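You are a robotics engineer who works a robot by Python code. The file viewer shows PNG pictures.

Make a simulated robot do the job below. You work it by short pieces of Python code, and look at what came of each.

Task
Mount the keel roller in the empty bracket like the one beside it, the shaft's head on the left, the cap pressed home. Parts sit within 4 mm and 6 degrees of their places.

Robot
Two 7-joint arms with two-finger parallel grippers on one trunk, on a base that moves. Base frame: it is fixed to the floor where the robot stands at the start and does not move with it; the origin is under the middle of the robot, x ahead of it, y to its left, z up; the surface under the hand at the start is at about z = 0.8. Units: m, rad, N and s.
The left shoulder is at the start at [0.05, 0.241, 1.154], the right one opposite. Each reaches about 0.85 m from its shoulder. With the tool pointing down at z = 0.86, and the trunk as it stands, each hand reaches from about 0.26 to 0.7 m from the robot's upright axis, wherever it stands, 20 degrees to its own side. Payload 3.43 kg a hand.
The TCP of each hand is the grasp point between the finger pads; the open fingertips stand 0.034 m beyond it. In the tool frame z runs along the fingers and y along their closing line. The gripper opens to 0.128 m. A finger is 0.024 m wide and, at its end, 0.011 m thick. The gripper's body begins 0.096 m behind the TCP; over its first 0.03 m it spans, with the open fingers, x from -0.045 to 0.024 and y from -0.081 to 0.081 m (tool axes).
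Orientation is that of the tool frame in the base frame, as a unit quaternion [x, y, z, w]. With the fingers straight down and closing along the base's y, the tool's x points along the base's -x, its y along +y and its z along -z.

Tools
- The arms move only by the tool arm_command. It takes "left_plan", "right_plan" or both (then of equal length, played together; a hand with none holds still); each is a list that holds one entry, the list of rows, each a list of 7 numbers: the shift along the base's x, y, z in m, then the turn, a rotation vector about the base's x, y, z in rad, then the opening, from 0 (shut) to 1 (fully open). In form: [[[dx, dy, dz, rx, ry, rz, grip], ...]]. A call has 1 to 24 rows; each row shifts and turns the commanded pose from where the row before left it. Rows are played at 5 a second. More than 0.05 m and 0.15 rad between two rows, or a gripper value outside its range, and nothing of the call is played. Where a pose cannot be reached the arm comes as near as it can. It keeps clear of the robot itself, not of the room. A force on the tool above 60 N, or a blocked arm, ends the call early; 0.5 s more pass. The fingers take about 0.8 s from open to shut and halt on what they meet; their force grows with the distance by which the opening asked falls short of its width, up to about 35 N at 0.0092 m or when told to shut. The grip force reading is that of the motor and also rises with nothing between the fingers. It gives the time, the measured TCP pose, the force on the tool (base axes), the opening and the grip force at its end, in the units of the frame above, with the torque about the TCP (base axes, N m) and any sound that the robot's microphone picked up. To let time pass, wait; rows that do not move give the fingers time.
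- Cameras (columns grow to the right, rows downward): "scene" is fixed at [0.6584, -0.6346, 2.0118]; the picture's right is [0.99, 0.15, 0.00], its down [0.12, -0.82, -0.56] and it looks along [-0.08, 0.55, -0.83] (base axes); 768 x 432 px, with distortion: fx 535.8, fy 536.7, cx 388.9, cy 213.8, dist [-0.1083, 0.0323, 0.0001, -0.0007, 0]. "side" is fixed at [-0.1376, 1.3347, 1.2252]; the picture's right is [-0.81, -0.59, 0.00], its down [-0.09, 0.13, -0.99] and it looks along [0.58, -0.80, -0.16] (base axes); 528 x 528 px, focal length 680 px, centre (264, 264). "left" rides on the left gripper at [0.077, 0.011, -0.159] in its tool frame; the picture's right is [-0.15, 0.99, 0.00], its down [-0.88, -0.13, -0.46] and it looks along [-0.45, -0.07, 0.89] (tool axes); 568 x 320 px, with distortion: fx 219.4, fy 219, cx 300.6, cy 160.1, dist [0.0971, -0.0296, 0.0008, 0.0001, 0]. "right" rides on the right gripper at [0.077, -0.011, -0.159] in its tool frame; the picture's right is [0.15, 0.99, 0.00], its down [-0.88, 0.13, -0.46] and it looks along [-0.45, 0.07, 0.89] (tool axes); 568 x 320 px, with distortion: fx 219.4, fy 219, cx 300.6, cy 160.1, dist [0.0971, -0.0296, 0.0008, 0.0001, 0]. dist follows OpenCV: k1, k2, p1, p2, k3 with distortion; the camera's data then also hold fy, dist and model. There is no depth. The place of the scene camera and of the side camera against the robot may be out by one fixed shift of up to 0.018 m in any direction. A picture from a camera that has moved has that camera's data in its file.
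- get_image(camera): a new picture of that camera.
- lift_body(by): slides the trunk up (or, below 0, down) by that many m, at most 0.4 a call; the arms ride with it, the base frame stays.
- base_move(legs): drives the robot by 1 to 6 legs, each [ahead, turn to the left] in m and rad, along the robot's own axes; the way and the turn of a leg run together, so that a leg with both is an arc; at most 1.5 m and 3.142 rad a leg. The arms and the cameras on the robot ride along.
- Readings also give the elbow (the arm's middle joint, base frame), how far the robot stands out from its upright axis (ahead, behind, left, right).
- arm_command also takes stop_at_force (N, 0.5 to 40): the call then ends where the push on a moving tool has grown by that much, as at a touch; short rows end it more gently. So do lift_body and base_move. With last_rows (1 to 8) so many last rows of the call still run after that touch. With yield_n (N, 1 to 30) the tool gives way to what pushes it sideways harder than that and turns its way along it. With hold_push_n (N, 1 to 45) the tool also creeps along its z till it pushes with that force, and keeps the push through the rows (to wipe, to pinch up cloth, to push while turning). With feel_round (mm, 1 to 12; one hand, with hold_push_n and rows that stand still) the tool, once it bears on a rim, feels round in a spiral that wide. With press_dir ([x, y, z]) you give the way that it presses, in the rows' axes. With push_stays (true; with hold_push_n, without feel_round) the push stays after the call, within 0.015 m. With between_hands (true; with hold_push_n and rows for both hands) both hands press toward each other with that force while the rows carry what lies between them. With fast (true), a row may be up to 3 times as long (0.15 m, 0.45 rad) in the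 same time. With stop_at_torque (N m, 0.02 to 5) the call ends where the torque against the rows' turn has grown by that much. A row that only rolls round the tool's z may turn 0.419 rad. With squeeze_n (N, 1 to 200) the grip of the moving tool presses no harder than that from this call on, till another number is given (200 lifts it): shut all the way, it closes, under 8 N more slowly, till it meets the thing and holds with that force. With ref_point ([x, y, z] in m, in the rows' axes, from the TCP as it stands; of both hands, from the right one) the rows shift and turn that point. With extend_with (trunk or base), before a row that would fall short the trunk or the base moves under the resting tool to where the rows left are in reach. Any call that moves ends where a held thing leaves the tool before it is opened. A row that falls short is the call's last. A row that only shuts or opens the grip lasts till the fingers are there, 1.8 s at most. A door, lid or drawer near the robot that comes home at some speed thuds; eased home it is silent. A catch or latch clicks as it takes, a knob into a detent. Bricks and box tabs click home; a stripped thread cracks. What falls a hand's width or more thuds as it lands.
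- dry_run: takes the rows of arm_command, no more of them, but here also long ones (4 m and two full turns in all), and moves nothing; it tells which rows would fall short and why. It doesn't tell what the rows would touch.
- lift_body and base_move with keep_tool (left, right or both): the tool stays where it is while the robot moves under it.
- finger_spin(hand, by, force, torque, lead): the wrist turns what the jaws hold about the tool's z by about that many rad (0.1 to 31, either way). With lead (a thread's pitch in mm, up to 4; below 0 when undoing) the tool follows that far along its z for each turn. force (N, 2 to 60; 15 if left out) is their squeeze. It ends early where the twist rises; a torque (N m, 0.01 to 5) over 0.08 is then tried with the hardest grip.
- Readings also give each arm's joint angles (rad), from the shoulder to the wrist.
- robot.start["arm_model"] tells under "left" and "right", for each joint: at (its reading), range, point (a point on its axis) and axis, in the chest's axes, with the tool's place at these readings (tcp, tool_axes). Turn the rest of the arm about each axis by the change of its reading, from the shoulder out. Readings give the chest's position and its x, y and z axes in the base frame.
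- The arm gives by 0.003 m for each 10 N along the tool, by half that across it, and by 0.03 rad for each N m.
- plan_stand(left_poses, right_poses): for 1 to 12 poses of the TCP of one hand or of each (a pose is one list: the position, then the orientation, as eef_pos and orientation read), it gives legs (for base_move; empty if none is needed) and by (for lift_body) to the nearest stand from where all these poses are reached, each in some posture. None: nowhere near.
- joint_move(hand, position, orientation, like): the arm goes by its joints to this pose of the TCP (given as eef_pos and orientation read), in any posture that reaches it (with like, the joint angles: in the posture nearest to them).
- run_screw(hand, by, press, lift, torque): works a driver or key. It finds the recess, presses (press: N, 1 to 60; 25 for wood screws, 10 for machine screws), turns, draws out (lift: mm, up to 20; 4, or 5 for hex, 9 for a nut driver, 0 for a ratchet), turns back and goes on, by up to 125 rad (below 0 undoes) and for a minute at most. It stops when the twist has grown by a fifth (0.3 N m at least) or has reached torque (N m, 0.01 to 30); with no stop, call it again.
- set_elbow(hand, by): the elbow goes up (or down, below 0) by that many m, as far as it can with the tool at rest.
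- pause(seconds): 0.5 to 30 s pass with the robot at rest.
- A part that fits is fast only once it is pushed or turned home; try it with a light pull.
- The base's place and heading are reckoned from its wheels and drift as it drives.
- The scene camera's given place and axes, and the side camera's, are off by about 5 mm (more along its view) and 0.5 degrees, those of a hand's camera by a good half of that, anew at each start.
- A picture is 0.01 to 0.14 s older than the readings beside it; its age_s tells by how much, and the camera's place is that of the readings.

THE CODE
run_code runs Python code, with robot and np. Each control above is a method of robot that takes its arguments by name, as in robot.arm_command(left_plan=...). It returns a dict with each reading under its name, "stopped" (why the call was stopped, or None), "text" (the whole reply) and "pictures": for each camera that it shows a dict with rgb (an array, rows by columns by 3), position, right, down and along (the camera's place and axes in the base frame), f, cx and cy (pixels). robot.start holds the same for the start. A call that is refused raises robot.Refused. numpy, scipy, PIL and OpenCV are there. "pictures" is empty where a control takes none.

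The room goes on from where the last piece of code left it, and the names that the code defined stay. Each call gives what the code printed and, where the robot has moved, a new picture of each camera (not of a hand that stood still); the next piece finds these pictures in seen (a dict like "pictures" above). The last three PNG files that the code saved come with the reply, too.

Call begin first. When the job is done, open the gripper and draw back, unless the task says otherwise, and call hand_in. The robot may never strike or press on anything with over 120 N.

Request:
begin()

```text
The code runs in /workdir/runs/start0.
time: 0.0
left_eef_pos: [0.3841, 0.2933, 1.1757]
left_orientation: [0.0, 1.0, 0.0, 0.0]
left_wrist_force: [-0.2, -0.4, 0.4]
left_wrist_torque: [0.02, -0.02, 0.0]
left_width: 0.1277
left_grasp_force: 0.1
left_joint angles: [-0.278, 2.379, 0.665, 1.735, 2.375, -1.649, 0.588]
left_elbow: [0.1297, 0.4438, 1.3721]
right_eef_pos: [0.4217, -0.1278, 1.1892]
right_orientation: [-0.001, 1.0, 0.0, 0.0]
right_wrist_force: [0.7, 0.4, -0.7]
right_wrist_torque: [0.0, -0.02, 0.01]
right_width: 0.128
right_grasp_force: 0.1
right_joint angles: [2.053, 0.482, -1.356, 1.503, -1.134, 2.011, -1.974]
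right_elbow: [0.3031, -0.3681, 1.2903]
trunk travel left (down, up): [-0.325, 0.076]
robot x, y, heading: [0.0019, 0.0001, 0.004]
stands out: [0.466, 0.28, 0.521, 0.435]
chest position: [-0.0008, 0.0003, 1.1545]
chest axes: [[1.0, 0.0, 0.0], [0.0, 1.0, 0.0], [0.0, 0.0, 1.0]]
at 0 s; pictures: scene, right, left, side
```

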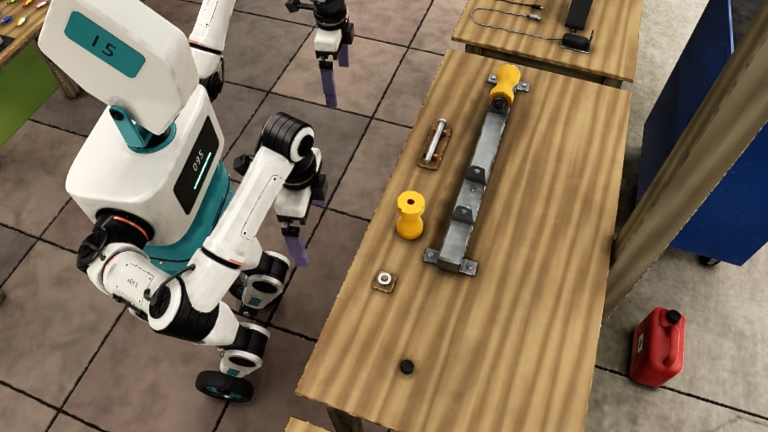

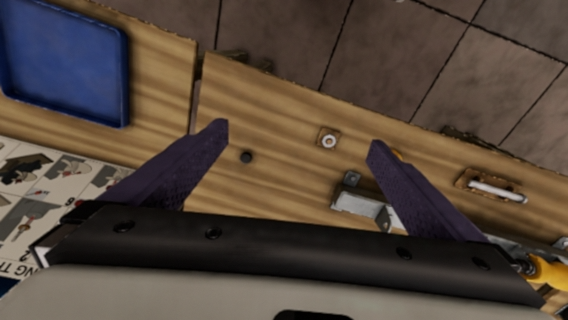

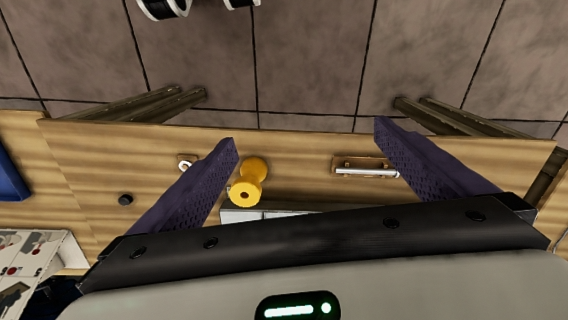

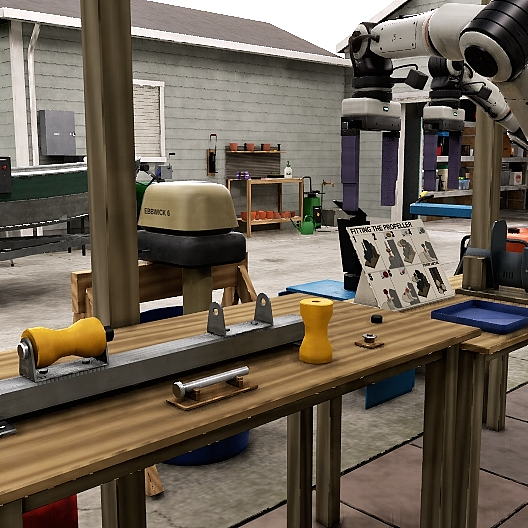

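```python
import cv2, json
from PIL import Image
S=robot.start
print(S.keys())
for k,p in S['pictures'].items():
    print(k,{a:(b if a!='rgb' else b.shape) for a,b in p.items()})
print(S['arm_model'])
def crop(p,x0,y0,x1,y1,s,name):
    im=p['rgb'] if isinstance(p,dict) else p
    c=cv2.resize(np.ascontiguousarray(im[y0:y1,x0:x1]),None,fx=s,fy=s,interpolation=cv2.INTER_CUBIC)
    Image.fromarray(c).save(name)
crop(S['pictures']['scene'],350,40,570,390,4,'a.png')
crop(S['pictures']['side'],0,260,270,440,5,'b.png')
crop(S['pictures']['side'],180,260,430,420,5,'c.png')
```

```text
dict_keys(['stopped', 'text', 'time', 'left_eef_pos', 'left_orientation', 'left_wrist_force', 'left_wrist_torque', 'left_width', 'left_grasp_force', 'left_joint angles', 'left_elbow', 'right_eef_pos', 'right_orientation', 'right_wrist_force', 'right_wrist_torque', 'right_width', 'right_grasp_force', 'right_joint angles', 'right_elbow', 'trunk travel left (down, up)', 'robot x, y, heading', 'stands out', 'chest position', 'chest axes', 'pictures', 'arm_model'])
scene {'position': array([ 0.6584, -0.6346,  2.0118]), 'right': array([0.9888, 0.1495, 0.    ]), 'down': array([ 0.124 , -0.8202, -0.5585]), 'along': array([-0.0835,  0.5523, -0.8295]), 'f': 535.8, 'cx': 388.9, 'cy': 213.8, 'fy': 536.7, 'dist': array([-1.083e-01,  3.230e-02,  1.000e-04, -7.000e-04,  0.000e+00]), 'model': 'radial', 'age_s': 0.044, 'rgb': (432, 768, 3)}
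right {'position': array([ 0.3447, -0.1389,  1.3475]), 'right': array([-1.455e-01,  9.894e-01, -9.000e-04]), 'down': array([0.88  , 0.1299, 0.4568]), 'along': array([ 0.4521,  0.0657, -0.8896]), 'f': 219.4, 'cx': 300.6, 'cy': 160.1, 'fy': 219.0, 'dist': array([ 0.0971, -0.0296,  0.0008,  0.0001,  0.    ]), 'model': 'radial', 'age_s': 0.039, 'rgb': (320, 568, 3)}
left {'position': array([0.3062, 0.3036, 1.3345]), 'right': array([0.1449, 0.9894, 0.    ]), 'down': array([ 0.8809, -0.1291,  0.4553]), 'along': array([ 0.4506, -0.066 , -0.8903]), 'f': 219.4, 'cx': 300.6, 'cy': 160.1, 'fy': 219.0, 'dist': array([ 0.0971, -0.0296,  0.0008,  0.0001,  0.    ]), 'model': 'radial', 'age_s': 0.046, 'rgb': (320, 568, 3)}
side {'position': array([-0.1376,  1.3347,  1.2252]), 'right': array([-0.8109, -0.5852,  0.    ]), 'down': array([-0.0912,  0.1264, -0.9878]), 'along': array([ 0.578 , -0.801 , -0.1558]), 'f': 679.8, 'cx': 264.0, 'cy': 264.0, 'age_s': 0.019, 'rgb': (528, 528, 3)}
{'left': {'at': [-0.27733, 2.37853, 0.66549, 1.73486, 2.37452, -1.64969, 0.58835], 'range': [[-1.15192, 2.96706], [-0.40143, 2.56563], [-2.56563, 2.56563], [0.03491, 2.51327], [-2.86234, 2.86234], [-2.00713, 2.00713], [-3.00197, 3.00197]], 'point': [[0.05, 0.1768, 0.0], [0.05, 0.2412, 0.0], [0.0684, 0.3054, 0.0647], [0.1288, 0.4465, 0.2194], [0.2152, 0.4055, 0.2413], [0.3844, 0.2927, 0.2574], [0.3844, 0.2927, 0.2024]], 'axis': [[0.0, -1.0, 0.0], [0.9618, 0.0, -0.2738], [-0.1979, -0.6911, -0.6952], [0.4451, 0.5685, -0.6919], [-0.8293, 0.5532, -0.0789], [-0.5549, -0.8319, 0.0001], [-0.0001, 0.0001, 1.0]], 'slides': [False, False, False, False, False, False, False], 'tcp': [0.3844, 0.2927, 0.0214], 'tool_axes': [[-1.0, -0.0002, -0.0001], [-0.0002, 1.0, -0.0001], [0.0001, -0.0001, -1.0]]}, 'right': {'at': [2.05286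, 0.48101, -1.3563, 1.50203, -1.13429, 2.00992, -1.97379], 'range': [[-1.15192, 2.96706], [-0.40143, 2.56563], [-2.56563, 2.56563], [0.03491, 2.51327], [-2.86234, 2.86234], [-2.00713, 2.00713], [-3.00197, 3.00197]], 'point': [[0.05, -0.1767, 0.0], [0.05, -0.2411, 0.0], [0.123, -0.2842, 0.0382], [0.2995, -0.3673, 0.1354], [0.3489, -0.2978, 0.1839], [0.4213, -0.128, 0.2707], [0.4213, -0.1279, 0.2157]], 'axis': [[0.0, -1.0, 0.0], [0.4636, 0.0, -0.886], [0.7855, -0.4627, 0.411], [-0.5403, -0.1888, 0.82], [0.355, 0.8324, 0.4255], [-0.9198, 0.3924, -0.0001], [0.0003, 0.0004, -1.0]], 'slides': [False, False, False, False, False, False, False], 'tcp': [0.4214, -0.1279, 0.0347], 'tool_axes': [[-1.0, 0.0002, -0.0003], [0.0002, 1.0, 0.0004], [0.0003, 0.0004, -1.0]]}}
at 0 s; pictures: a.png, b.png, c.png
```

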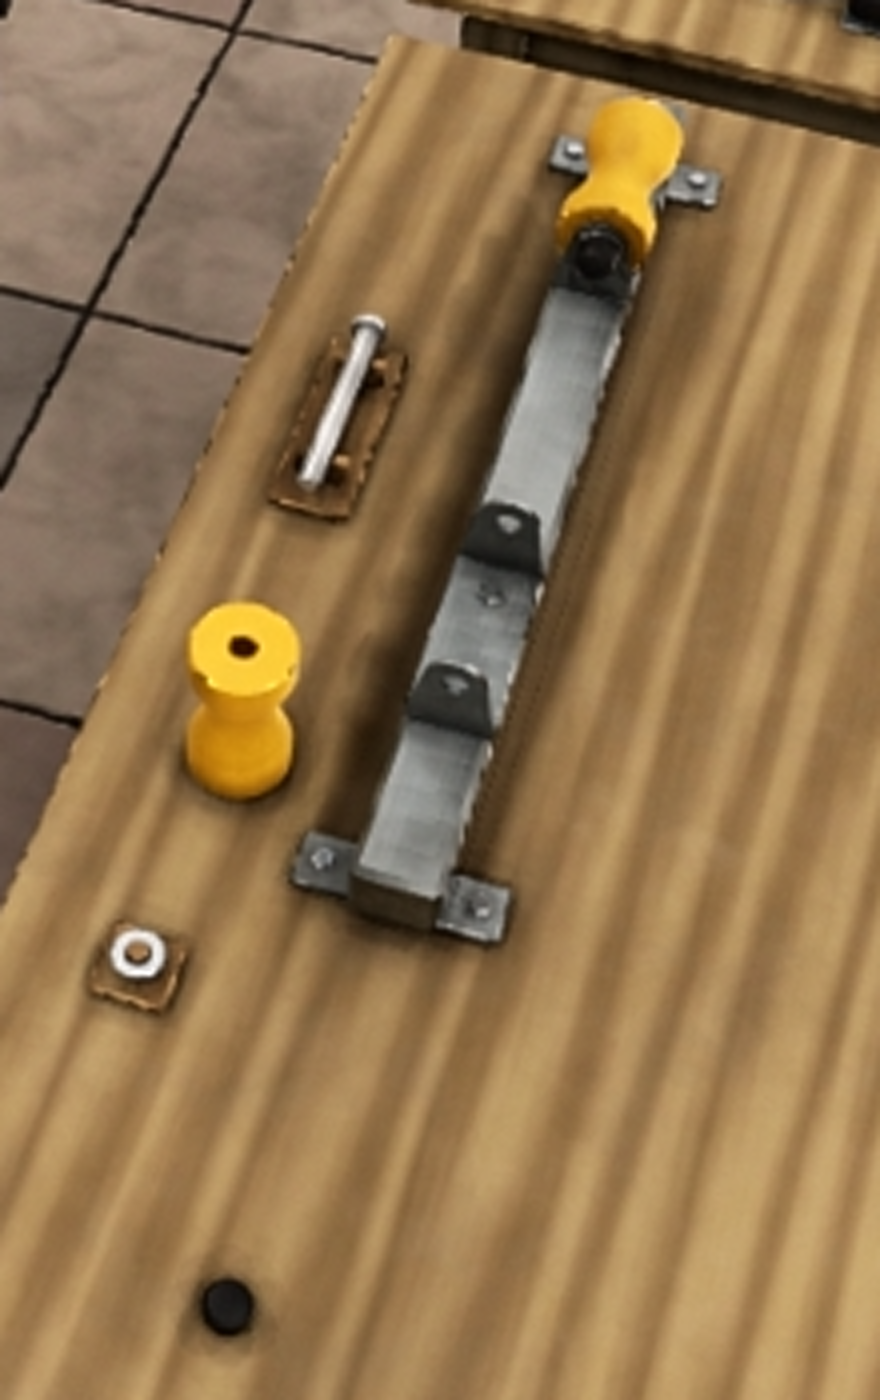

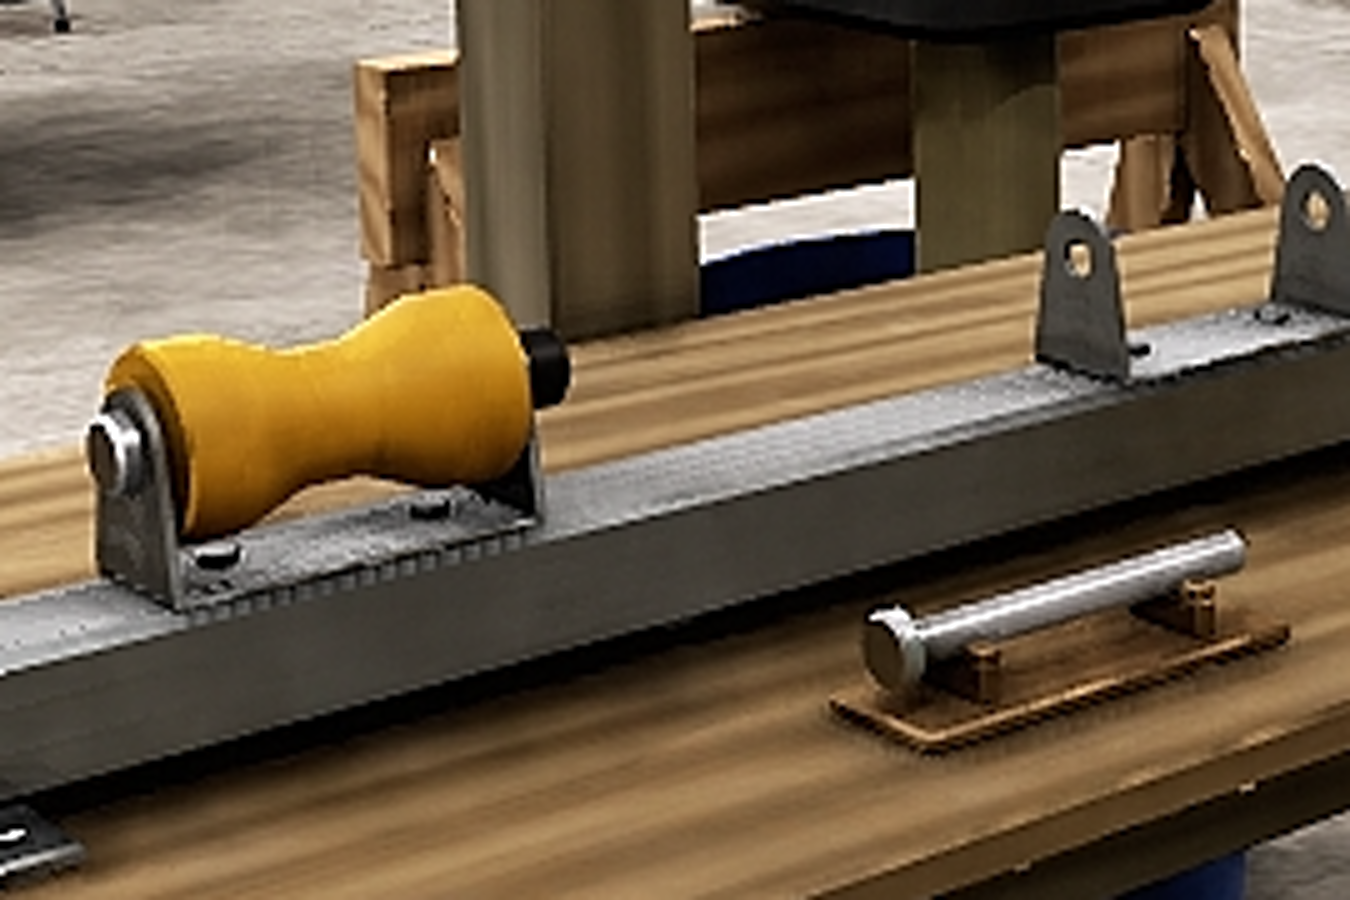

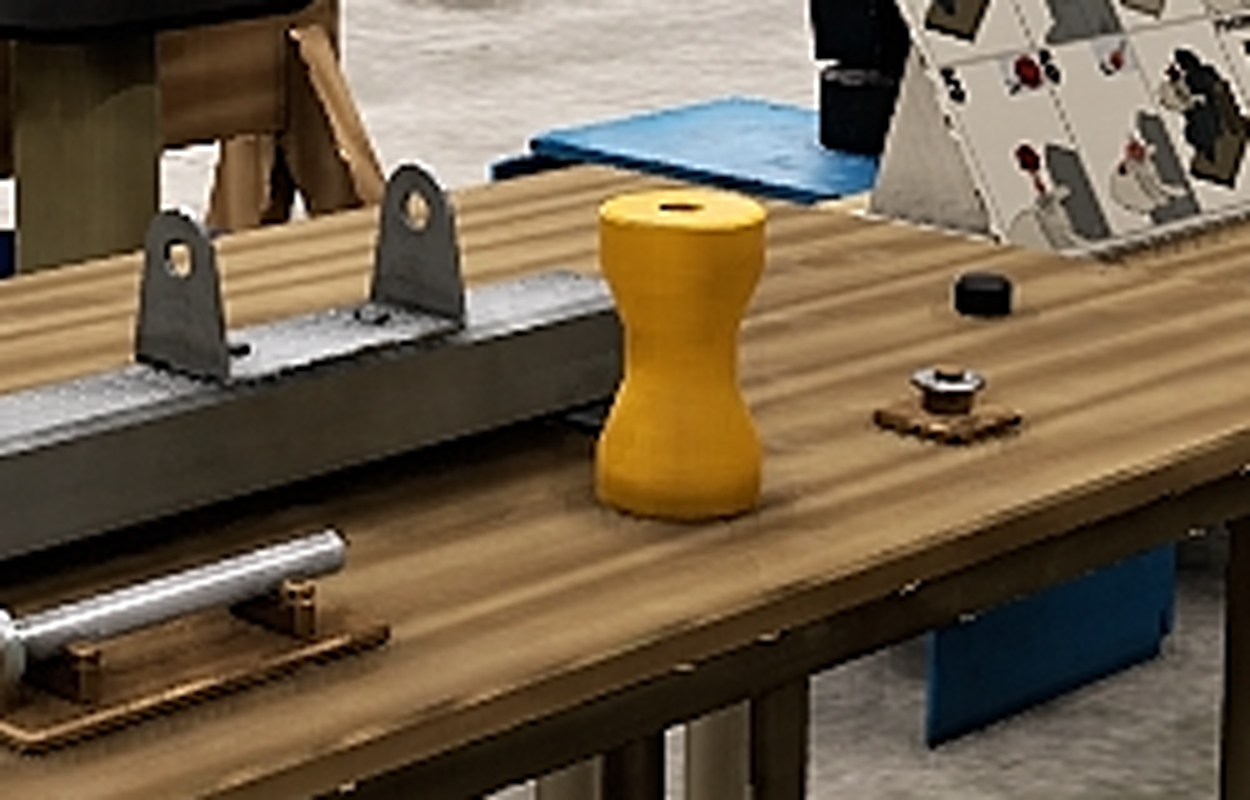

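```python
from scipy.spatial.transform import Rotation as Rot
def K(p): return np.array([[p['f'],0,p['cx']],[0,p.get('fy',p['f']),p['cy']],[0,0,1.]])
def D(p): return np.array(p.get('dist',np.zeros(5)),float)
def RC(p):
    M=np.array([p['right'],p['down'],p['along']],float).T
    u,s,vt=np.linalg.svd(M); return u@vt
def ray(p,uv):
    n=cv2.undistortPointsIter(np.array([[uv]],float),K(p),D(p),None,None,(cv2.TERM_CRITERIA_COUNT|cv2.TERM_CRITERIA_EPS,100,1e-10))[0,0]
    d=RC(p)@np.array([n[0],n[1],1.]); return np.array(p['position'],float),d/np.linalg.norm(d)
def proj(p,X):
    X=np.atleast_2d(np.array(X,float)); Xc=(X-p['position'])@RC(p)
    return cv2.projectPoints(Xc,np.zeros(3),np.zeros(3),K(p),D(p))[0][:,0]
def onz(p,uv,z):
    o,d=ray(p,uv); return o+d*(z-o[2])/d[2]
def tri(*obs):
    A=np.zeros((3,3));b=np.zeros(3);R=[]
    for p,uv in obs:
        o,d=ray(p,uv);M=np.eye(3)-np.outer(d,d);A+=M;b+=M@o;R.append((o,M))
    X=np.linalg.solve(A,b); return X,[round(float(np.linalg.norm(M@(X-o))),4) for o,M in R]
np.set_printoptions(precision=4,suppress=True,linewidth=160)
P0=S['pictures']; sc=P0['scene']; sd=P0['side']
def c2(x0,y0,s,u,v): return (x0+(u+.5)/s-.5,y0+(v+.5)/s-.5)
A=lambda u,v:c2(350,40,4,u,v); B=lambda u,v:c2(0,260,5,u,v); C=lambda u,v:c2(180,260,5,u,v)
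print('holeL',tri((sc,A(510,524)),(sd,C(178,258))))
print('holeR',tri((sc,A(457,685)),(sd,C(416,211))))
print('rollertop',tri((sc,A(243,646)),(sd,C(680,207))))
print('washer',tri((sc,A(138,952)),(sd,C(948,378))))
print('cap',tri((sc,A(228,1302)),(sd,C(984,278))))
print('shaft tip',tri((sc,A(311,480)),(sd,B(1238,551))))
print('shaft head',tri((sc,A(370,324)),(sd,B(888,647))))
print('ref cap',tri((sc,A(595,258)),(sd,B(560,365))))
for uv in [(390,35),(0,915),(880,150)]: print(onz(sc,A(*uv),0.8))
for uv in [(296,392),(590,420),(631,92),(447,49)]: print(onz(sc,uv,0.8))
```

```text
holeL (array([0.7564, 0.2707, 0.9071]), [0.0006, 0.0006])
holeR (array([0.7307, 0.1371, 0.9071]), [0.0007, 0.0007])
rollertop (array([0.5956, 0.1339, 0.9252]), [0.0006, 0.0006])
washer (array([ 0.554 , -0.0332,  0.8214]), [0.0015, 0.0015])
cap (array([ 0.6395, -0.243 ,  0.8163]), [0.0006, 0.0006])
shaft tip (array([0.6168, 0.3506, 0.8287]), [0.0044, 0.0044])
shaft head (array([0.646 , 0.5095, 0.8298]), [0.0028, 0.0028])
ref cap (array([0.8008, 0.5191, 0.9104]), [0.0056, 0.0056])
[0.6337 0.8901 0.8   ]
[ 0.4623 -0.0088  0.8   ]
[1.056  0.8115 0.8   ]
[ 0.4017 -0.3374  0.8   ]
[ 1.0605 -0.3058  0.8   ]
[1.2603 0.7749 0.8   ]
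[0.6335 0.8866 0.8   ]
at 0 s; pictures: none, as the robot has not moved
```

```python
import time
from scipy.optimize import least_squares
AM=S['arm_model']
def fk(h,q,full=False):
    m=AM[h]; R=np.eye(3); t=np.zeros(3); pts=[]
    for i in range(7):
        a=np.array(m['axis'][i]);a=a/np.linalg.norm(a); p=np.array(m['point'][i])
        pts.append(R@p+t)
        Ri=Rot.from_rotvec(a*(q[i]-m['at'][i])).as_matrix()
        t=t+R@(p-Ri@p); R=R@Ri
    P=R@np.array(m['tcp'])+t; O=R@np.array(m['tool_axes']).T
    return (P,O,np.array(pts)) if full else (P,O)
def ik(h,P,O,n=12,q0=None,seed=0):
    rg=np.array(AM[h]['range']); rs=np.random.RandomState(seed); out=[]
    mid=rg.mean(1); half=(rg[:,1]-rg[:,0])/2
    for k in range(n):
        x0=rs.uniform(rg[:,0]+.1,rg[:,1]-.1) if (q0 is None or k>0) else np.clip(q0,rg[:,0]+.01,rg[:,1]-.01)
        def f(q):
            p,o=fk(h,q); return np.r_[(p-P)*10,Rot.from_matrix(o@O.T).as_rotvec()*3,0.03*((q-mid)/half)**3]
        r=least_squares(f,x0,bounds=(rg[:,0],rg[:,1]),max_nfev=60)
        e=np.linalg.norm(r.fun[:6])
        if e<0.02:
            mg=np.min(np.minimum(r.x-rg[:,0],rg[:,1]-r.x)); out.append((mg,r.x))
    out.sort(key=lambda a:-a[0]); return out
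def frame(z,x):
    z=np.array(z,float);z/=np.linalg.norm(z);x=np.array(x,float);x=x-z*(x@z);x/=np.linalg.norm(x)
    return np.array([x,np.cross(z,x),z]).T
for h in ('left','right'):
    p=np.array(AM[h]['point']); print(np.linalg.norm(p[3]-p[1]),np.linalg.norm(p[5]-p[3]),np.linalg.norm(np.array(AM[h]['tcp'])-p[5]))
print('wheels',onz(sc,(225,385),0.08),onz(sc,(262,290),0.25),onz(sc,(283,262),0.3))
t0=time.time()
d=0.54; cz=1.10
s30,c30=.5,.866
tests={'R roller grasp':('right',[d-.132,-.096,.8625],frame([.8,.6,0],[0,0,1])),
'R roller hold x=-v':('right',[d,0,.907],frame([.5,0,-.866],[0,-1,0])),
'R cap press':('right',[d,-.12,.907],frame([0,1,0],[0,0,1])),
'L shaft start':('left',[d,.21,.907],frame([0,-.5,-.866],[0,-1,0])),
'L shaft start b':('left',[d,.21,.907],frame([0,-.5,-.866],[0,1,0])),
}
for k,(h,P,O) in tests.items():
    o=ik(h,np.array(P)-[0,0,cz],O,n=5)
    print(k,[(round(m,2),q.round(2),(fk(h,q,True)[2][3]+[0,0,cz]).round(2)) for m,q in o[:2]])
print(time.time()-t0)
```

```text
0.3106346567915435 0.3007154801469323 0.23600000000000002
0.310660345071591 0.3006756059277174 0.23600004237287753
wheels [-0.0134 -0.1788  0.08  ] [0.0739 0.1388 0.25  ] [0.1358 0.2381 0.3   ]
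R roller grasp [(np.float64(0.24), array([ 0.15,  1.03, -1.04,  2.28, -1.28, -0.52, -1.22]), array([ 0.09, -0.5 ,  0.93])), (np.float64(0.24), array([ 0.13,  1.03, -1.02,  2.28, -1.28, -0.51, -1.23]), array([ 0.08, -0.5 ,  0.93]))]
R roller hold x=-v [(np.float64(0.03), array([ 1.53,  0.23, -1.48,  1.65, -2.13,  1.56,  2.97]), array([ 0.36, -0.29,  1.09])), (np.float64(0.03), array([ 1.53,  0.23, -1.48,  1.65, -2.13,  1.56,  2.97]), array([ 0.36, -0.29,  1.09]))]
R cap press [(np.float64(0.73), array([ 0.89,  0.69, -0.97,  1.11, -0.47,  1.28, -1.69]), array([ 0.25, -0.43,  0.95])), (np.float64(0.73), array([ 0.89,  0.69, -0.97,  1.11, -0.47,  1.28, -1.69]), array([ 0.25, -0.43,  0.95]))]
L shaft start [(np.float64(0.65), array([ 1.56,  0.85, -1.52,  1.37, -1.13,  1.36, -1.09]), array([0.27, 0.46, 1.1 ])), (np.float64(0.65), array([ 1.56,  0.85, -1.52,  1.37, -1.13,  1.36, -1.09]), array([0.27, 0.46, 1.1 ]))]
L shaft start b [(np.float64(0.67), array([ 1.6 ,  0.85, -1.58,  1.37, -1.09,  1.33,  2.04]), array([0.27, 0.46, 1.11]))]
3.9394278526306152
at 0 s; pictures: none, as the robot has not moved
```

```python
th=np.radians(-10.8)
r=robot.base_move(legs=[[0,th+np.pi/2-0.004],[0.33,0],[0,-np.pi/2],[0.15,0]])
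print(r['text'])
```

```text
time: 10.7
left_eef_pos: [0.6435, 0.5136, 1.1755]
left_orientation: [0.092, 0.996, -0.001, 0.0]
left_wrist_force: [0.5, -0.3, -0.5]
left_wrist_torque: [-0.02, 0.05, -0.06]
left_width: 0.1277
left_grasp_force: 0.0
left_joint angles: [-0.278, 2.379, 0.665, 1.735, 2.375, -1.649, 0.588]
left_elbow: [0.4243, 0.7104, 1.3726]
right_eef_pos: [0.6021, 0.093, 1.189]
right_orientation: [0.093, 0.996, -0.001, 0.0]
right_wrist_force: [0.3, 0.8, 0.2]
right_wrist_torque: [0.02, 0.02, 0.02]
right_width: 0.128
right_grasp_force: 0.0
right_joint angles: [2.053, 0.482, -1.354, 1.503, -1.134, 2.011, -1.974]
right_elbow: [0.4384, -0.1197, 1.2894]
trunk travel left (down, up): [-0.325, 0.076]
robot x, y, heading: [0.211, 0.2939, -0.186]
stands out: [0.467, 0.28, 0.521, 0.435]
chest position: [0.2119, 0.2964, 1.1531]
chest axes: [[0.983, -0.1836, -0.0004], [0.1836, 0.983, 0.0], [0.0004, -0.0001, 1.0]]
at 11 s; pictures: scene, right, left, side
```

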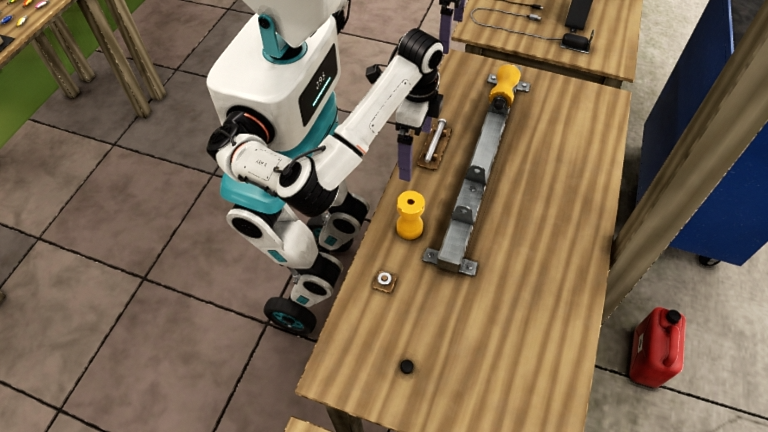

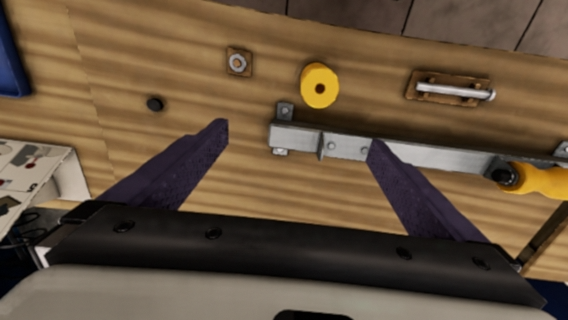

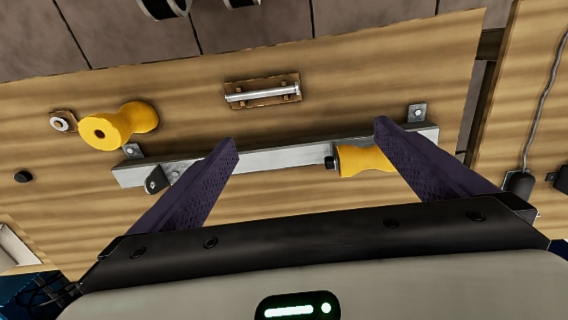

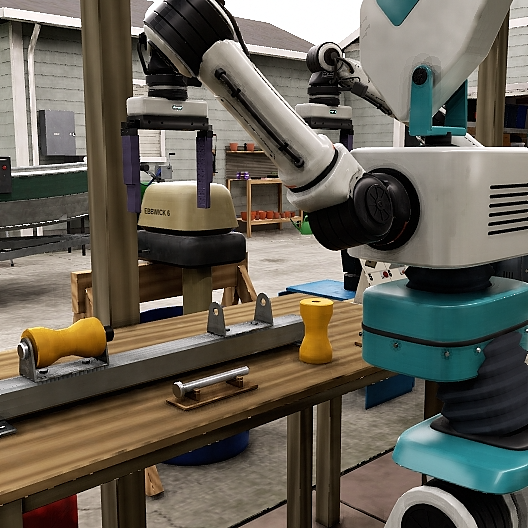

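```python
OW=np.array([0.2119,0.2964,0]); RW=Rot.from_euler('z',th).as_matrix()
toB=lambda p:OW+RW@np.array(p,float)
toW=lambda p:RW.T@(np.array(p,float)-OW)
last=r
GR={'left':1.0,'right':1.0}
def pose(h,r=None):
    r=r or last
    return toW(r[h+'_eef_pos']),RW.T@Rot.from_quat(r[h+'_orientation']).as_matrix()
def camW(p):
    q=dict(p); q['position']=toW(p['position'])
    for k in('right','down','along'): q[k]=RW.T@np.array(p[k])
    return q
def rep(r=None,hs=('left','right')):
    r=r or last
    print('t',r['time'],'stopped',r['stopped'],'chest',toW(r['chest position']))
    for h in hs:
        P,O=pose(h,r)
        print(' ',h,'P',P,'z',O[:,2].round(3),'x',O[:,0].round(3),'F',(RW.T@np.array(r[h+'_wrist_force'])).round(1),'T',(RW.T@np.array(r[h+'_wrist_torque'])).round(2),'w',r[h+'_width'],'gf',r[h+'_grasp_force'],'q',np.round(r[h+'_joint angles'],2),'elb',toW(r[h+'_elbow']).round(2))
KNOWN=('time','left_','right_','trunk travel','robot x','stands out','chest ')
def extra(r):
    for l in r['text'].split('\n'):
        if l.strip() and not l.startswith(KNOWN): print('   >>',l)
def cmd(rows,**kw):
    # rows: dict hand-> list of W-frame rows
    global last
    a={}
    for h,rw in rows.items():
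        a[h+'_plan']=[[[float(x) for x in np.r_[RW@np.array(w[:3],float),RW@np.array(w[3:6],float),w[6]]] for w in rw]]
        GR[h]=rw[-1][6]
    for k in('press_dir','ref_point'):
        if k in kw: kw[k]=[float(x) for x in RW@np.array(kw[k],float)]
    last=robot.arm_command(**a,**kw); extra(last); return last
def mkrows(h,P,O=None,g=None,step=0.025,astep=0.1,n=None,frm=None):
    p,o=frm or pose(h); O=o if O is None else O; g=GR[h] if g is None else g
    d=np.array(P,float)-p; rv=Rot.from_matrix(O@o.T).as_rotvec()
    n=n or max(1,int(np.ceil(max(np.linalg.norm(d)/step,np.linalg.norm(rv)/astep))))
    return [np.r_[d/n,rv/n,g] for _ in range(n)]
def move(h,P,O=None,g=None,step=0.025,astep=0.1,**kw):
    rows=mkrows(h,P,O,g,step,astep)
    for i in range(0,len(rows),24):
        r=cmd({h:rows[i:i+24]},**kw)
        if r['stopped']: print('STOPPED',r['stopped']); break
    return r
def dry(h,wps,frm=None):
    p,o=frm or pose(h); rows=[]
    for P,O in wps:
        O=o if O is None else O
        rows.append([float(x) for x in np.r_[RW@(np.array(P)-p),RW@Rot.from_matrix(O@o.T).as_rotvec(),GR[h]]]); p,o=np.array(P,float),O
    print(robot.dry_run(**{h+'_plan':[rows]})['text'])
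def ikW(h,P,O,**kw):
    c=np.array(last['chest position']); A=np.array(last['chest axes']).T
    return ik(h,A.T@(toB(P)-c),A.T@RW@O,**kw)
def jmove(h,P,O,like=None):
    global last
    kw={} if like is None else {'like':[float(x) for x in like]}
    last=robot.joint_move(hand=h,position=[float(x) for x in toB(P)],orientation=[float(x) for x in Rot.from_matrix(RW@O).as_quat()],**kw); extra(last); return last
def snap(c):
    r=robot.get_image(camera=c); return camW(r['pictures'][c])
DOWN=frame([0,0,-1],[-1,0,0])
scW,sdW=camW(sc),camW(sd)
for n,X in dict(holeL=[0.7564,0.2707,0.9071],holeR=[0.7307,0.1371,0.9071],roller=[0.5956,0.1339,0.9252],washer=[0.554,-0.0332,0.8214],cap=[0.6395,-0.243,0.8163],tip=[0.6168,0.3506,0.8287],head=[0.646,0.5095,0.8298],refcap=[0.8008,0.5191,0.9104]).items(): print(n,toW(X))
o=ikW('left',[0.5,0.3,1.08],DOWN,n=8)
for m,q in o: print(round(m,2),q.round(2))
rep()
```

```text
holeL [0.5397 0.0768 0.9071]
holeR [ 0.5395 -0.0593  0.9071]
roller [ 0.4074 -0.0877  0.9252]
washer [ 0.3978 -0.2597  0.8214]
cap [ 0.5211 -0.4497  0.8163]
tip [0.3876 0.1291 0.8287]
head [0.3865 0.2907 0.8298]
refcap [0.5367 0.3291 0.9104]
0.27 [ 2.08  0.82 -1.82  1.45 -1.24  1.74 -2.53]
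0.27 [ 2.08  0.82 -1.82  1.45 -1.24  1.74 -2.53]
0.27 [ 2.08  0.82 -1.81  1.45  1.9  -1.74  0.62]
0.0 [ 2.42 -0.4   2.38  1.45  0.75  1.37  2.5 ]
t 10.7 stopped None chest [0.     0.     1.1531]
  left P [0.3833 0.2942 1.1755] z [ 0.    -0.002 -1.   ] x [-1.    -0.004 -0.   ] F [ 0.5 -0.2 -0.5] T [-0.03  0.05 -0.06] w 0.1277 gf 0.0 q [-0.28  2.38  0.66  1.74  2.38 -1.65  0.59] elb [0.13 0.45 1.37]
  right P [ 0.4214 -0.1267  1.189 ] z [ 0.    -0.002 -1.   ] x [-1.    -0.002 -0.   ] F [0.1 0.8 0.2] T [0.02 0.02 0.02] w 0.128 gf 0.0 q [ 2.05  0.48 -1.35  1.5  -1.13  2.01 -1.97] elb [ 0.3  -0.37  1.29]
at 11 s; pictures: none, as the robot has not moved
```

```python
try:
    jmove('left',[0.45,0.32,1.13],DOWN,like=[2.08,0.82,-1.82,1.45,-1.24,1.74,-2.53])
except robot.Refused as e: print('refused',e)
rep()
```

```text
t 17.5 stopped None chest [ 0.0002 -0.0001  1.1529]
  left P [0.4513 0.32   1.131 ] z [ 0.006 -0.001 -1.   ] x [-1.     0.004 -0.006] F [-0.1 -0.  -0.6] T [0.04 0.03 0.01] w 0.1277 gf 0.1 q [ 2.15  0.94 -1.7   1.57 -1.22  1.9  -2.48] elb [0.22 0.48 1.26]
  right P [ 0.4216 -0.1268  1.1893] z [ 0.    -0.002 -1.   ] x [-1.    -0.002 -0.   ] F [-0.4  0.4  0.3] T [0.01 0.02 0.  ] w 0.128 gf 0.1 q [ 2.05  0.48 -1.36  1.5  -1.13  2.01 -1.97] elb [ 0.3  -0.36  1.29]
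at 17 s; pictures: scene, left, side
```

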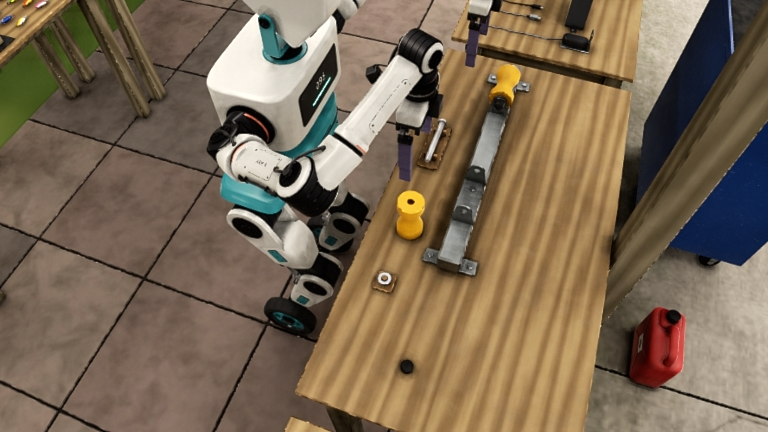

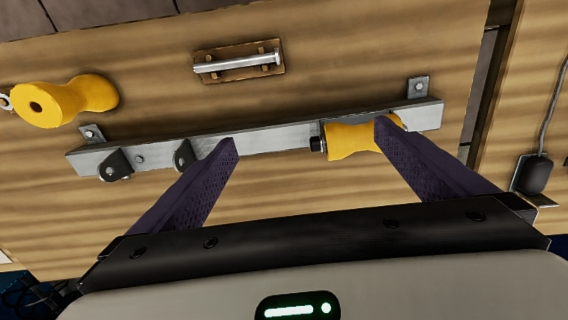

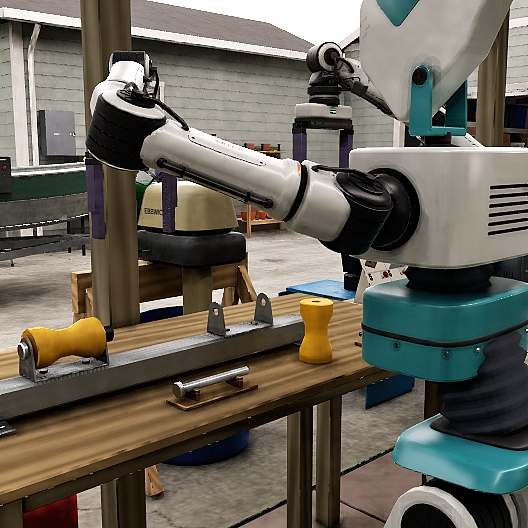

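```python
V={}
V['L0']=camW(seen['left'])
move('left',[0.56,0.335,0.995],DOWN); rep(hs=['left'])
V['L1']=snap('left'); p=V['L1']
u,v=proj(p,[0.54,0.37,0.907])[0]; print(u,v)
crop(p,int(u)-90,int(v)-60,int(u)+110,int(v)+60,6,'a.png')
```

```text
>> left joints allow a turn about the tool's z of: [0.175, -5.76]
t 19.4 stopped None chest [ 0.0001 -0.0002  1.1518]
  left P [0.5598 0.3351 0.9963] z [-0.006 -0.003 -1.   ] x [-1.    -0.004  0.006] F [ 0.1 -0.4 -0.4] T [ 0.03 -0.01  0.02] w 0.1277 gf 0.0 q [ 1.85  0.76 -1.8   1.2  -1.36  1.62 -2.71] elb [0.28 0.44 1.21]
329.50204010437557 101.96729708453188
at 19 s; pictures: scene, left, side, a.png
```

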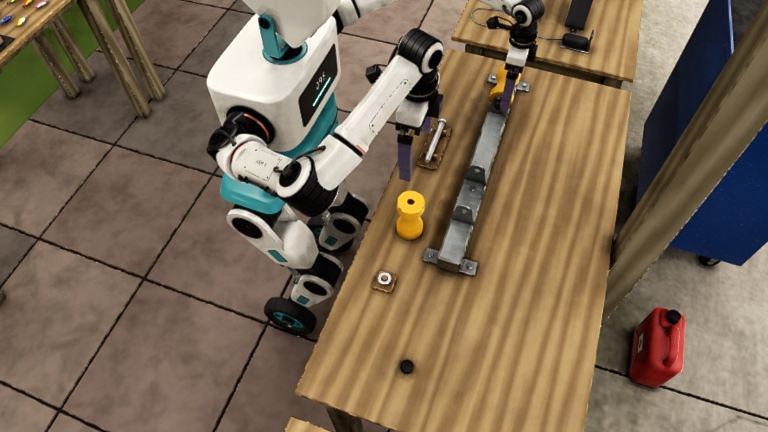

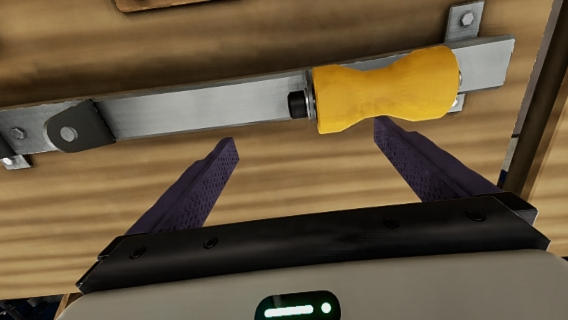

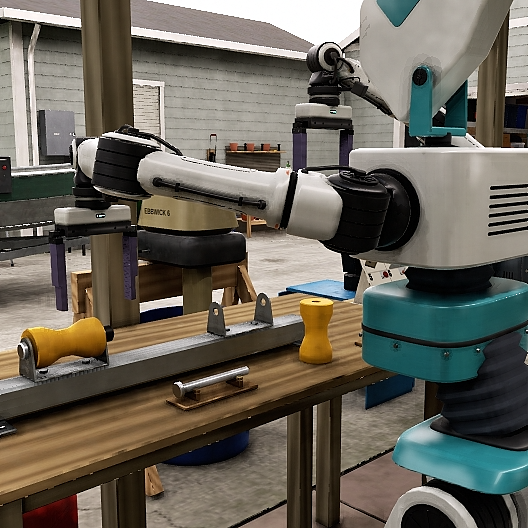

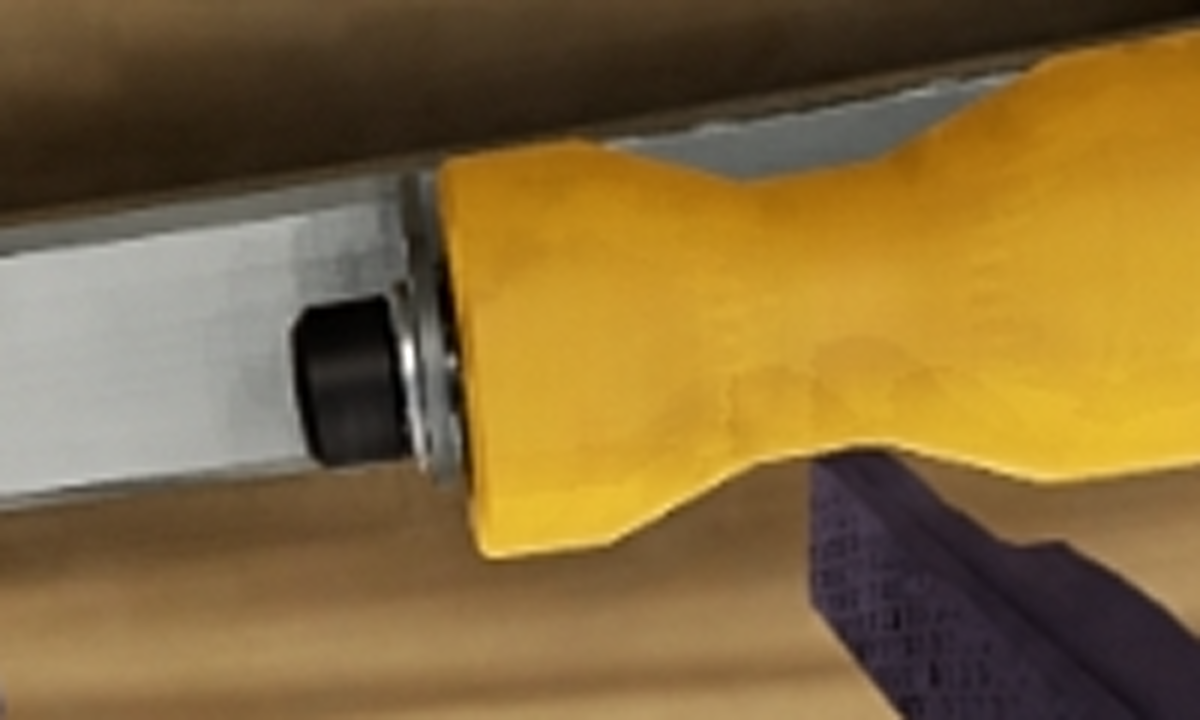

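```python
move('left',[0.612,0.332,0.995],DOWN); move('left',[0.612,0.332,0.925],DOWN); rep(hs=['left'])
V['L2']=snap('left'); p=V['L2']
def cropat(p,X,w,h,s,name):
    u,v=proj(p,X)[0]; H,W=p['rgb'].shape[:2]
    x0=int(np.clip(u-w/2,0,W-w)); y0=int(np.clip(v-h/2,0,H-h))
    crop(p,x0,y0,x0+w,y0+h,s,name); print(name,'origin',x0,y0,'scale',s); return x0,y0,s
cropat(p,[0.54,0.345,0.907],120,100,9,'a.png')
move('left',[0.60,0.332,0.995],DOWN); move('left',[0.565,0.465,0.995],DOWN); rep(hs=['left'])
V['L3']=snap('left'); p=V['L3']
cropat(p,[0.54,0.47,0.907],120,100,9,'b.png')
```

```text
>> left joints allow a turn about the tool's z of: [0.0, -5.934]
   >> left joints allow a turn about the tool's z of: [0.0, -5.934]
t 21.7 stopped None chest [0.0018 0.0007 1.1483]
  left P [0.6115 0.333  0.9219] z [ 0.006 -0.001 -1.   ] x [-1.    -0.    -0.006] F [0.2 0.1 0.1] T [ 0.02  0.04 -0.03] w 0.1277 gf 0.1 q [ 1.71  0.59 -1.86  0.9  -1.35  1.48 -2.86] elb [0.32 0.4  1.18]
a.png origin 242 5 scale 9
   >> left joints allow a turn about the tool's z of: [0.175, -5.934]
   >> left hand out of reach, approached as far as the arm can: row 5 (row 5: joint 7 at its end (1 is at the shoulder); short by 0.012 m and 0.0 rad)
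   >> left joints allow a turn about the tool's z of: [0.0, -5.934]
t 24.2 stopped None chest [ 0.0012 -0.0007  1.1525]
  left P [0.5732 0.432  0.9969] z [-0.     0.002 -1.   ] x [-1. -0.  0.] F [-0.4  0.2 -0.4] T [-0.05  0.    0.01] w 0.1277 gf 0.1 q [ 1.71  0.8  -1.55  0.93 -1.57  1.73 -3.01] elb [0.28 0.45 1.19]
b.png origin 270 37 scale 9
at 24 s; pictures: scene, left, side, a.png, b.png
```

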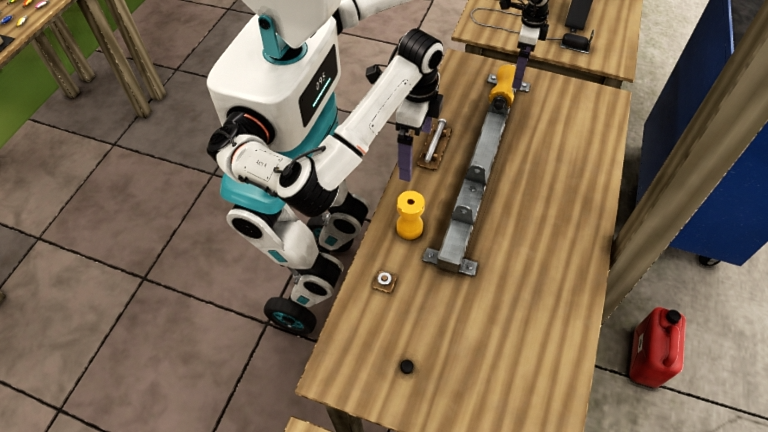

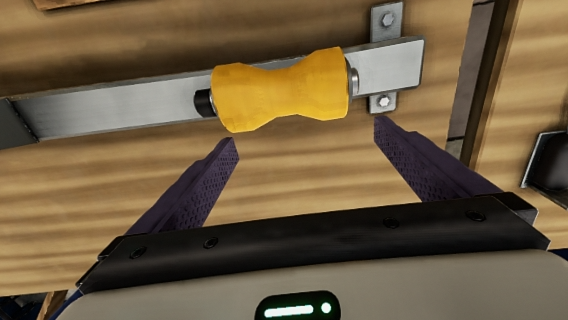

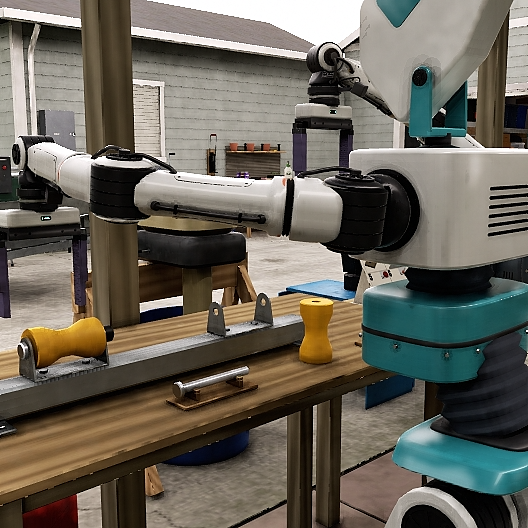

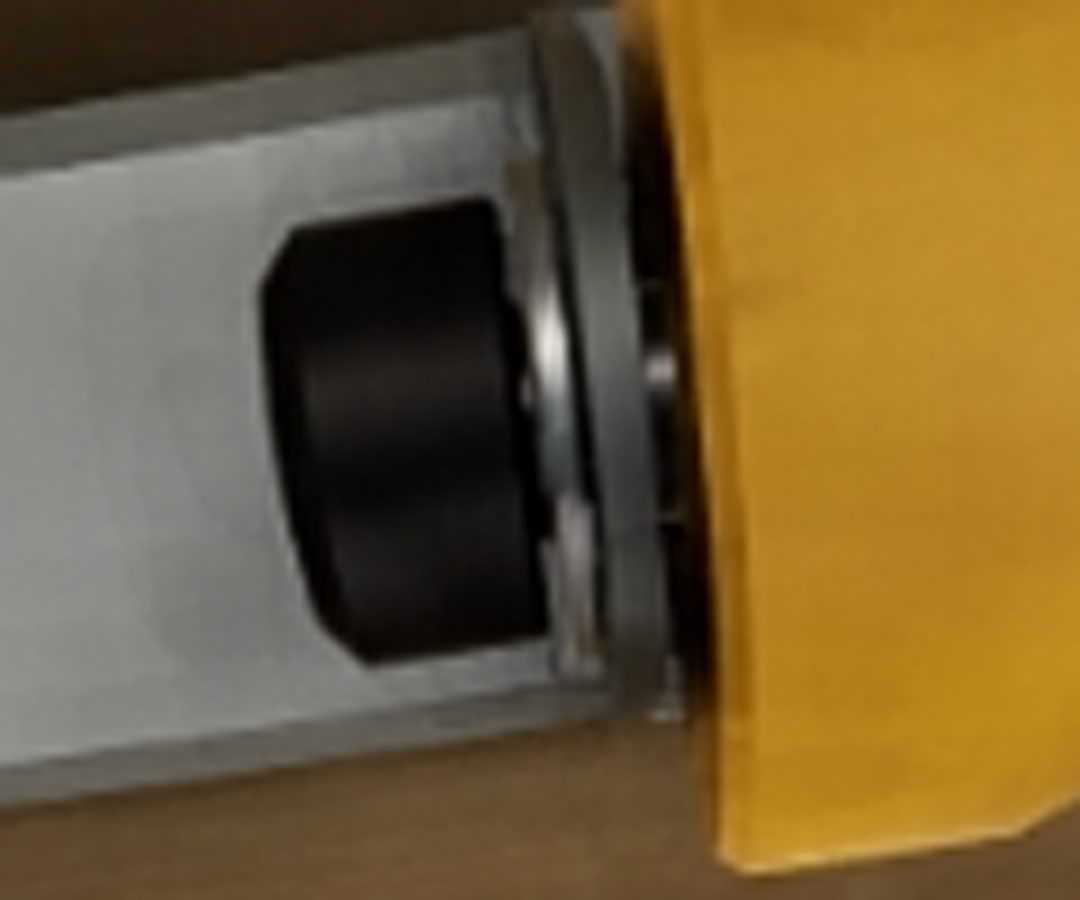

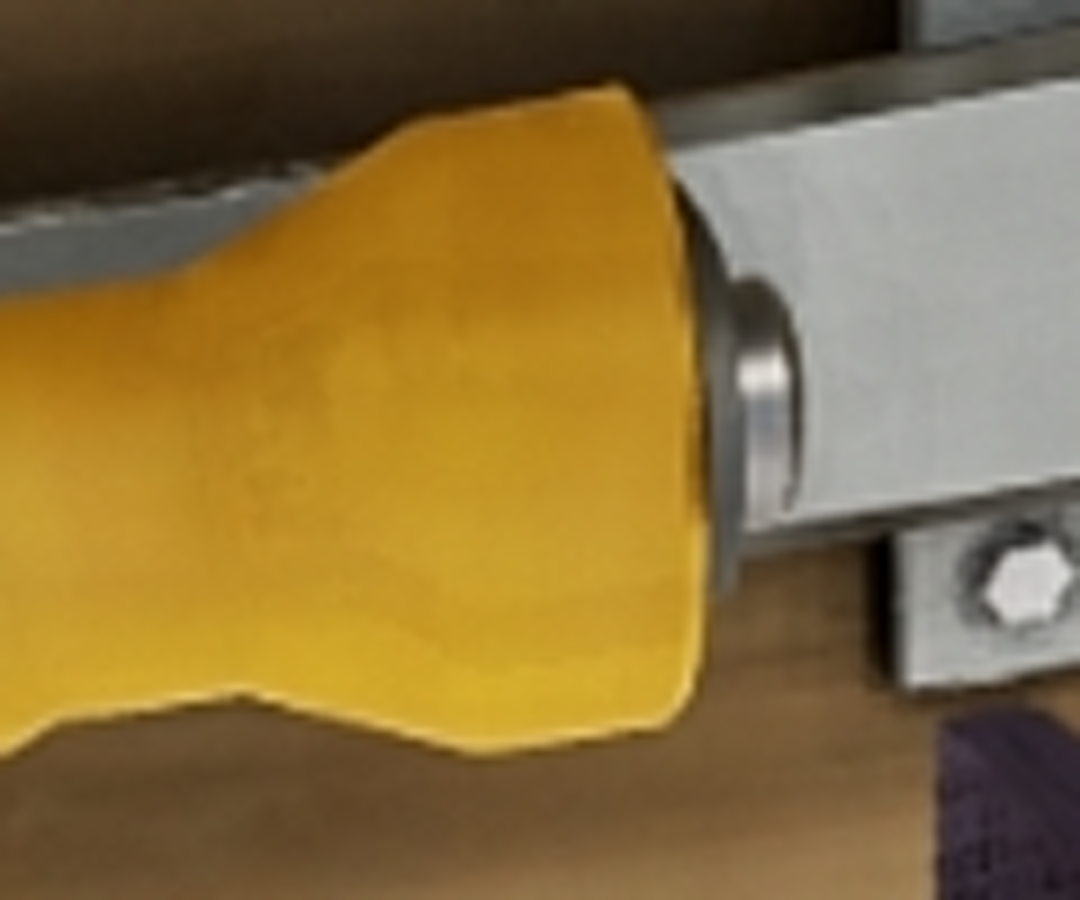

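```python
CAMT={'left':np.array([0.077,0.011,-0.159]),'right':np.array([0.077,-0.011,-0.159])}
def tcp_for_view(h,X,O,d): return np.array(X)-d*O[:,2]-O@CAMT[h]
RD={}
def view(name,h):
    r=robot.get_image(camera=h); p=camW(r['pictures'][h]); p['hand']=h
    rr=r if h+'_eef_pos' in r else last
    p['P'],p['O']=pose(h,rr); p['w']=rr[h+'_width']; V[name]=p; return p
a=np.radians(45)
OL45=frame([0,-np.sin(a),-np.cos(a)],[0,-1,0])
OLd=frame([0,0,-1],[0,-1,0])
move('left',[0.53,0.30,1.03],frame([0,0,-1],[-1,-1,0]))
move('left',[0.54,0.20,0.95],OL45); rep(hs=['left'])
p=view('L4','left'); cropat(p,[0.54,0.04,0.89],160,130,7,'a.png')
move('left',[0.54,0.20,1.0],OL45)
move('left',[0.387,0.27,0.93],OLd); rep(hs=['left'])
p=view('L5','left'); cropat(p,[0.387,0.21,0.829],160,180,6,'b.png')
```

```text
>> left joints allow a turn about the tool's z of: [1.222, -4.712]
   >> left joints allow a turn about the tool's z of: [1.745, -4.712]
t 28.8 stopped None chest [ 0.0011 -0.0006  1.1525]
  left P [0.5418 0.1996 0.9506] z [-0.006 -0.709 -0.705] x [-0.004 -0.705  0.709] F [ 0.1 -0.2 -0.6] T [0.   0.   0.03] w 0.1277 gf 0.0 q [ 1.34  0.87 -1.3   1.3  -1.    1.32 -1.25] elb [0.26 0.47 1.11]
a.png origin 213 0 scale 7
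   >> left joints allow a turn about the tool's z of: [1.92, -4.538]
   >> left joints allow a turn about the tool's z of: [2.269, -3.491]
t 32.2 stopped None chest [0.0011 0.0005 1.1572]
  left P [0.3881 0.2711 0.9305] z [ 0.006  0.001 -1.   ] x [-0.001 -1.    -0.001] F [-0.2 -0.2 -0.2] T [ 0.03  0.01 -0.03] w 0.1277 gf 0.1 q [ 1.53  1.11 -1.49  2.1  -1.57  1.61 -0.59] elb [0.21 0.51 1.15]
b.png origin 212 0 scale 6
at 32 s; pictures: scene, left, side, a.png, b.png
```

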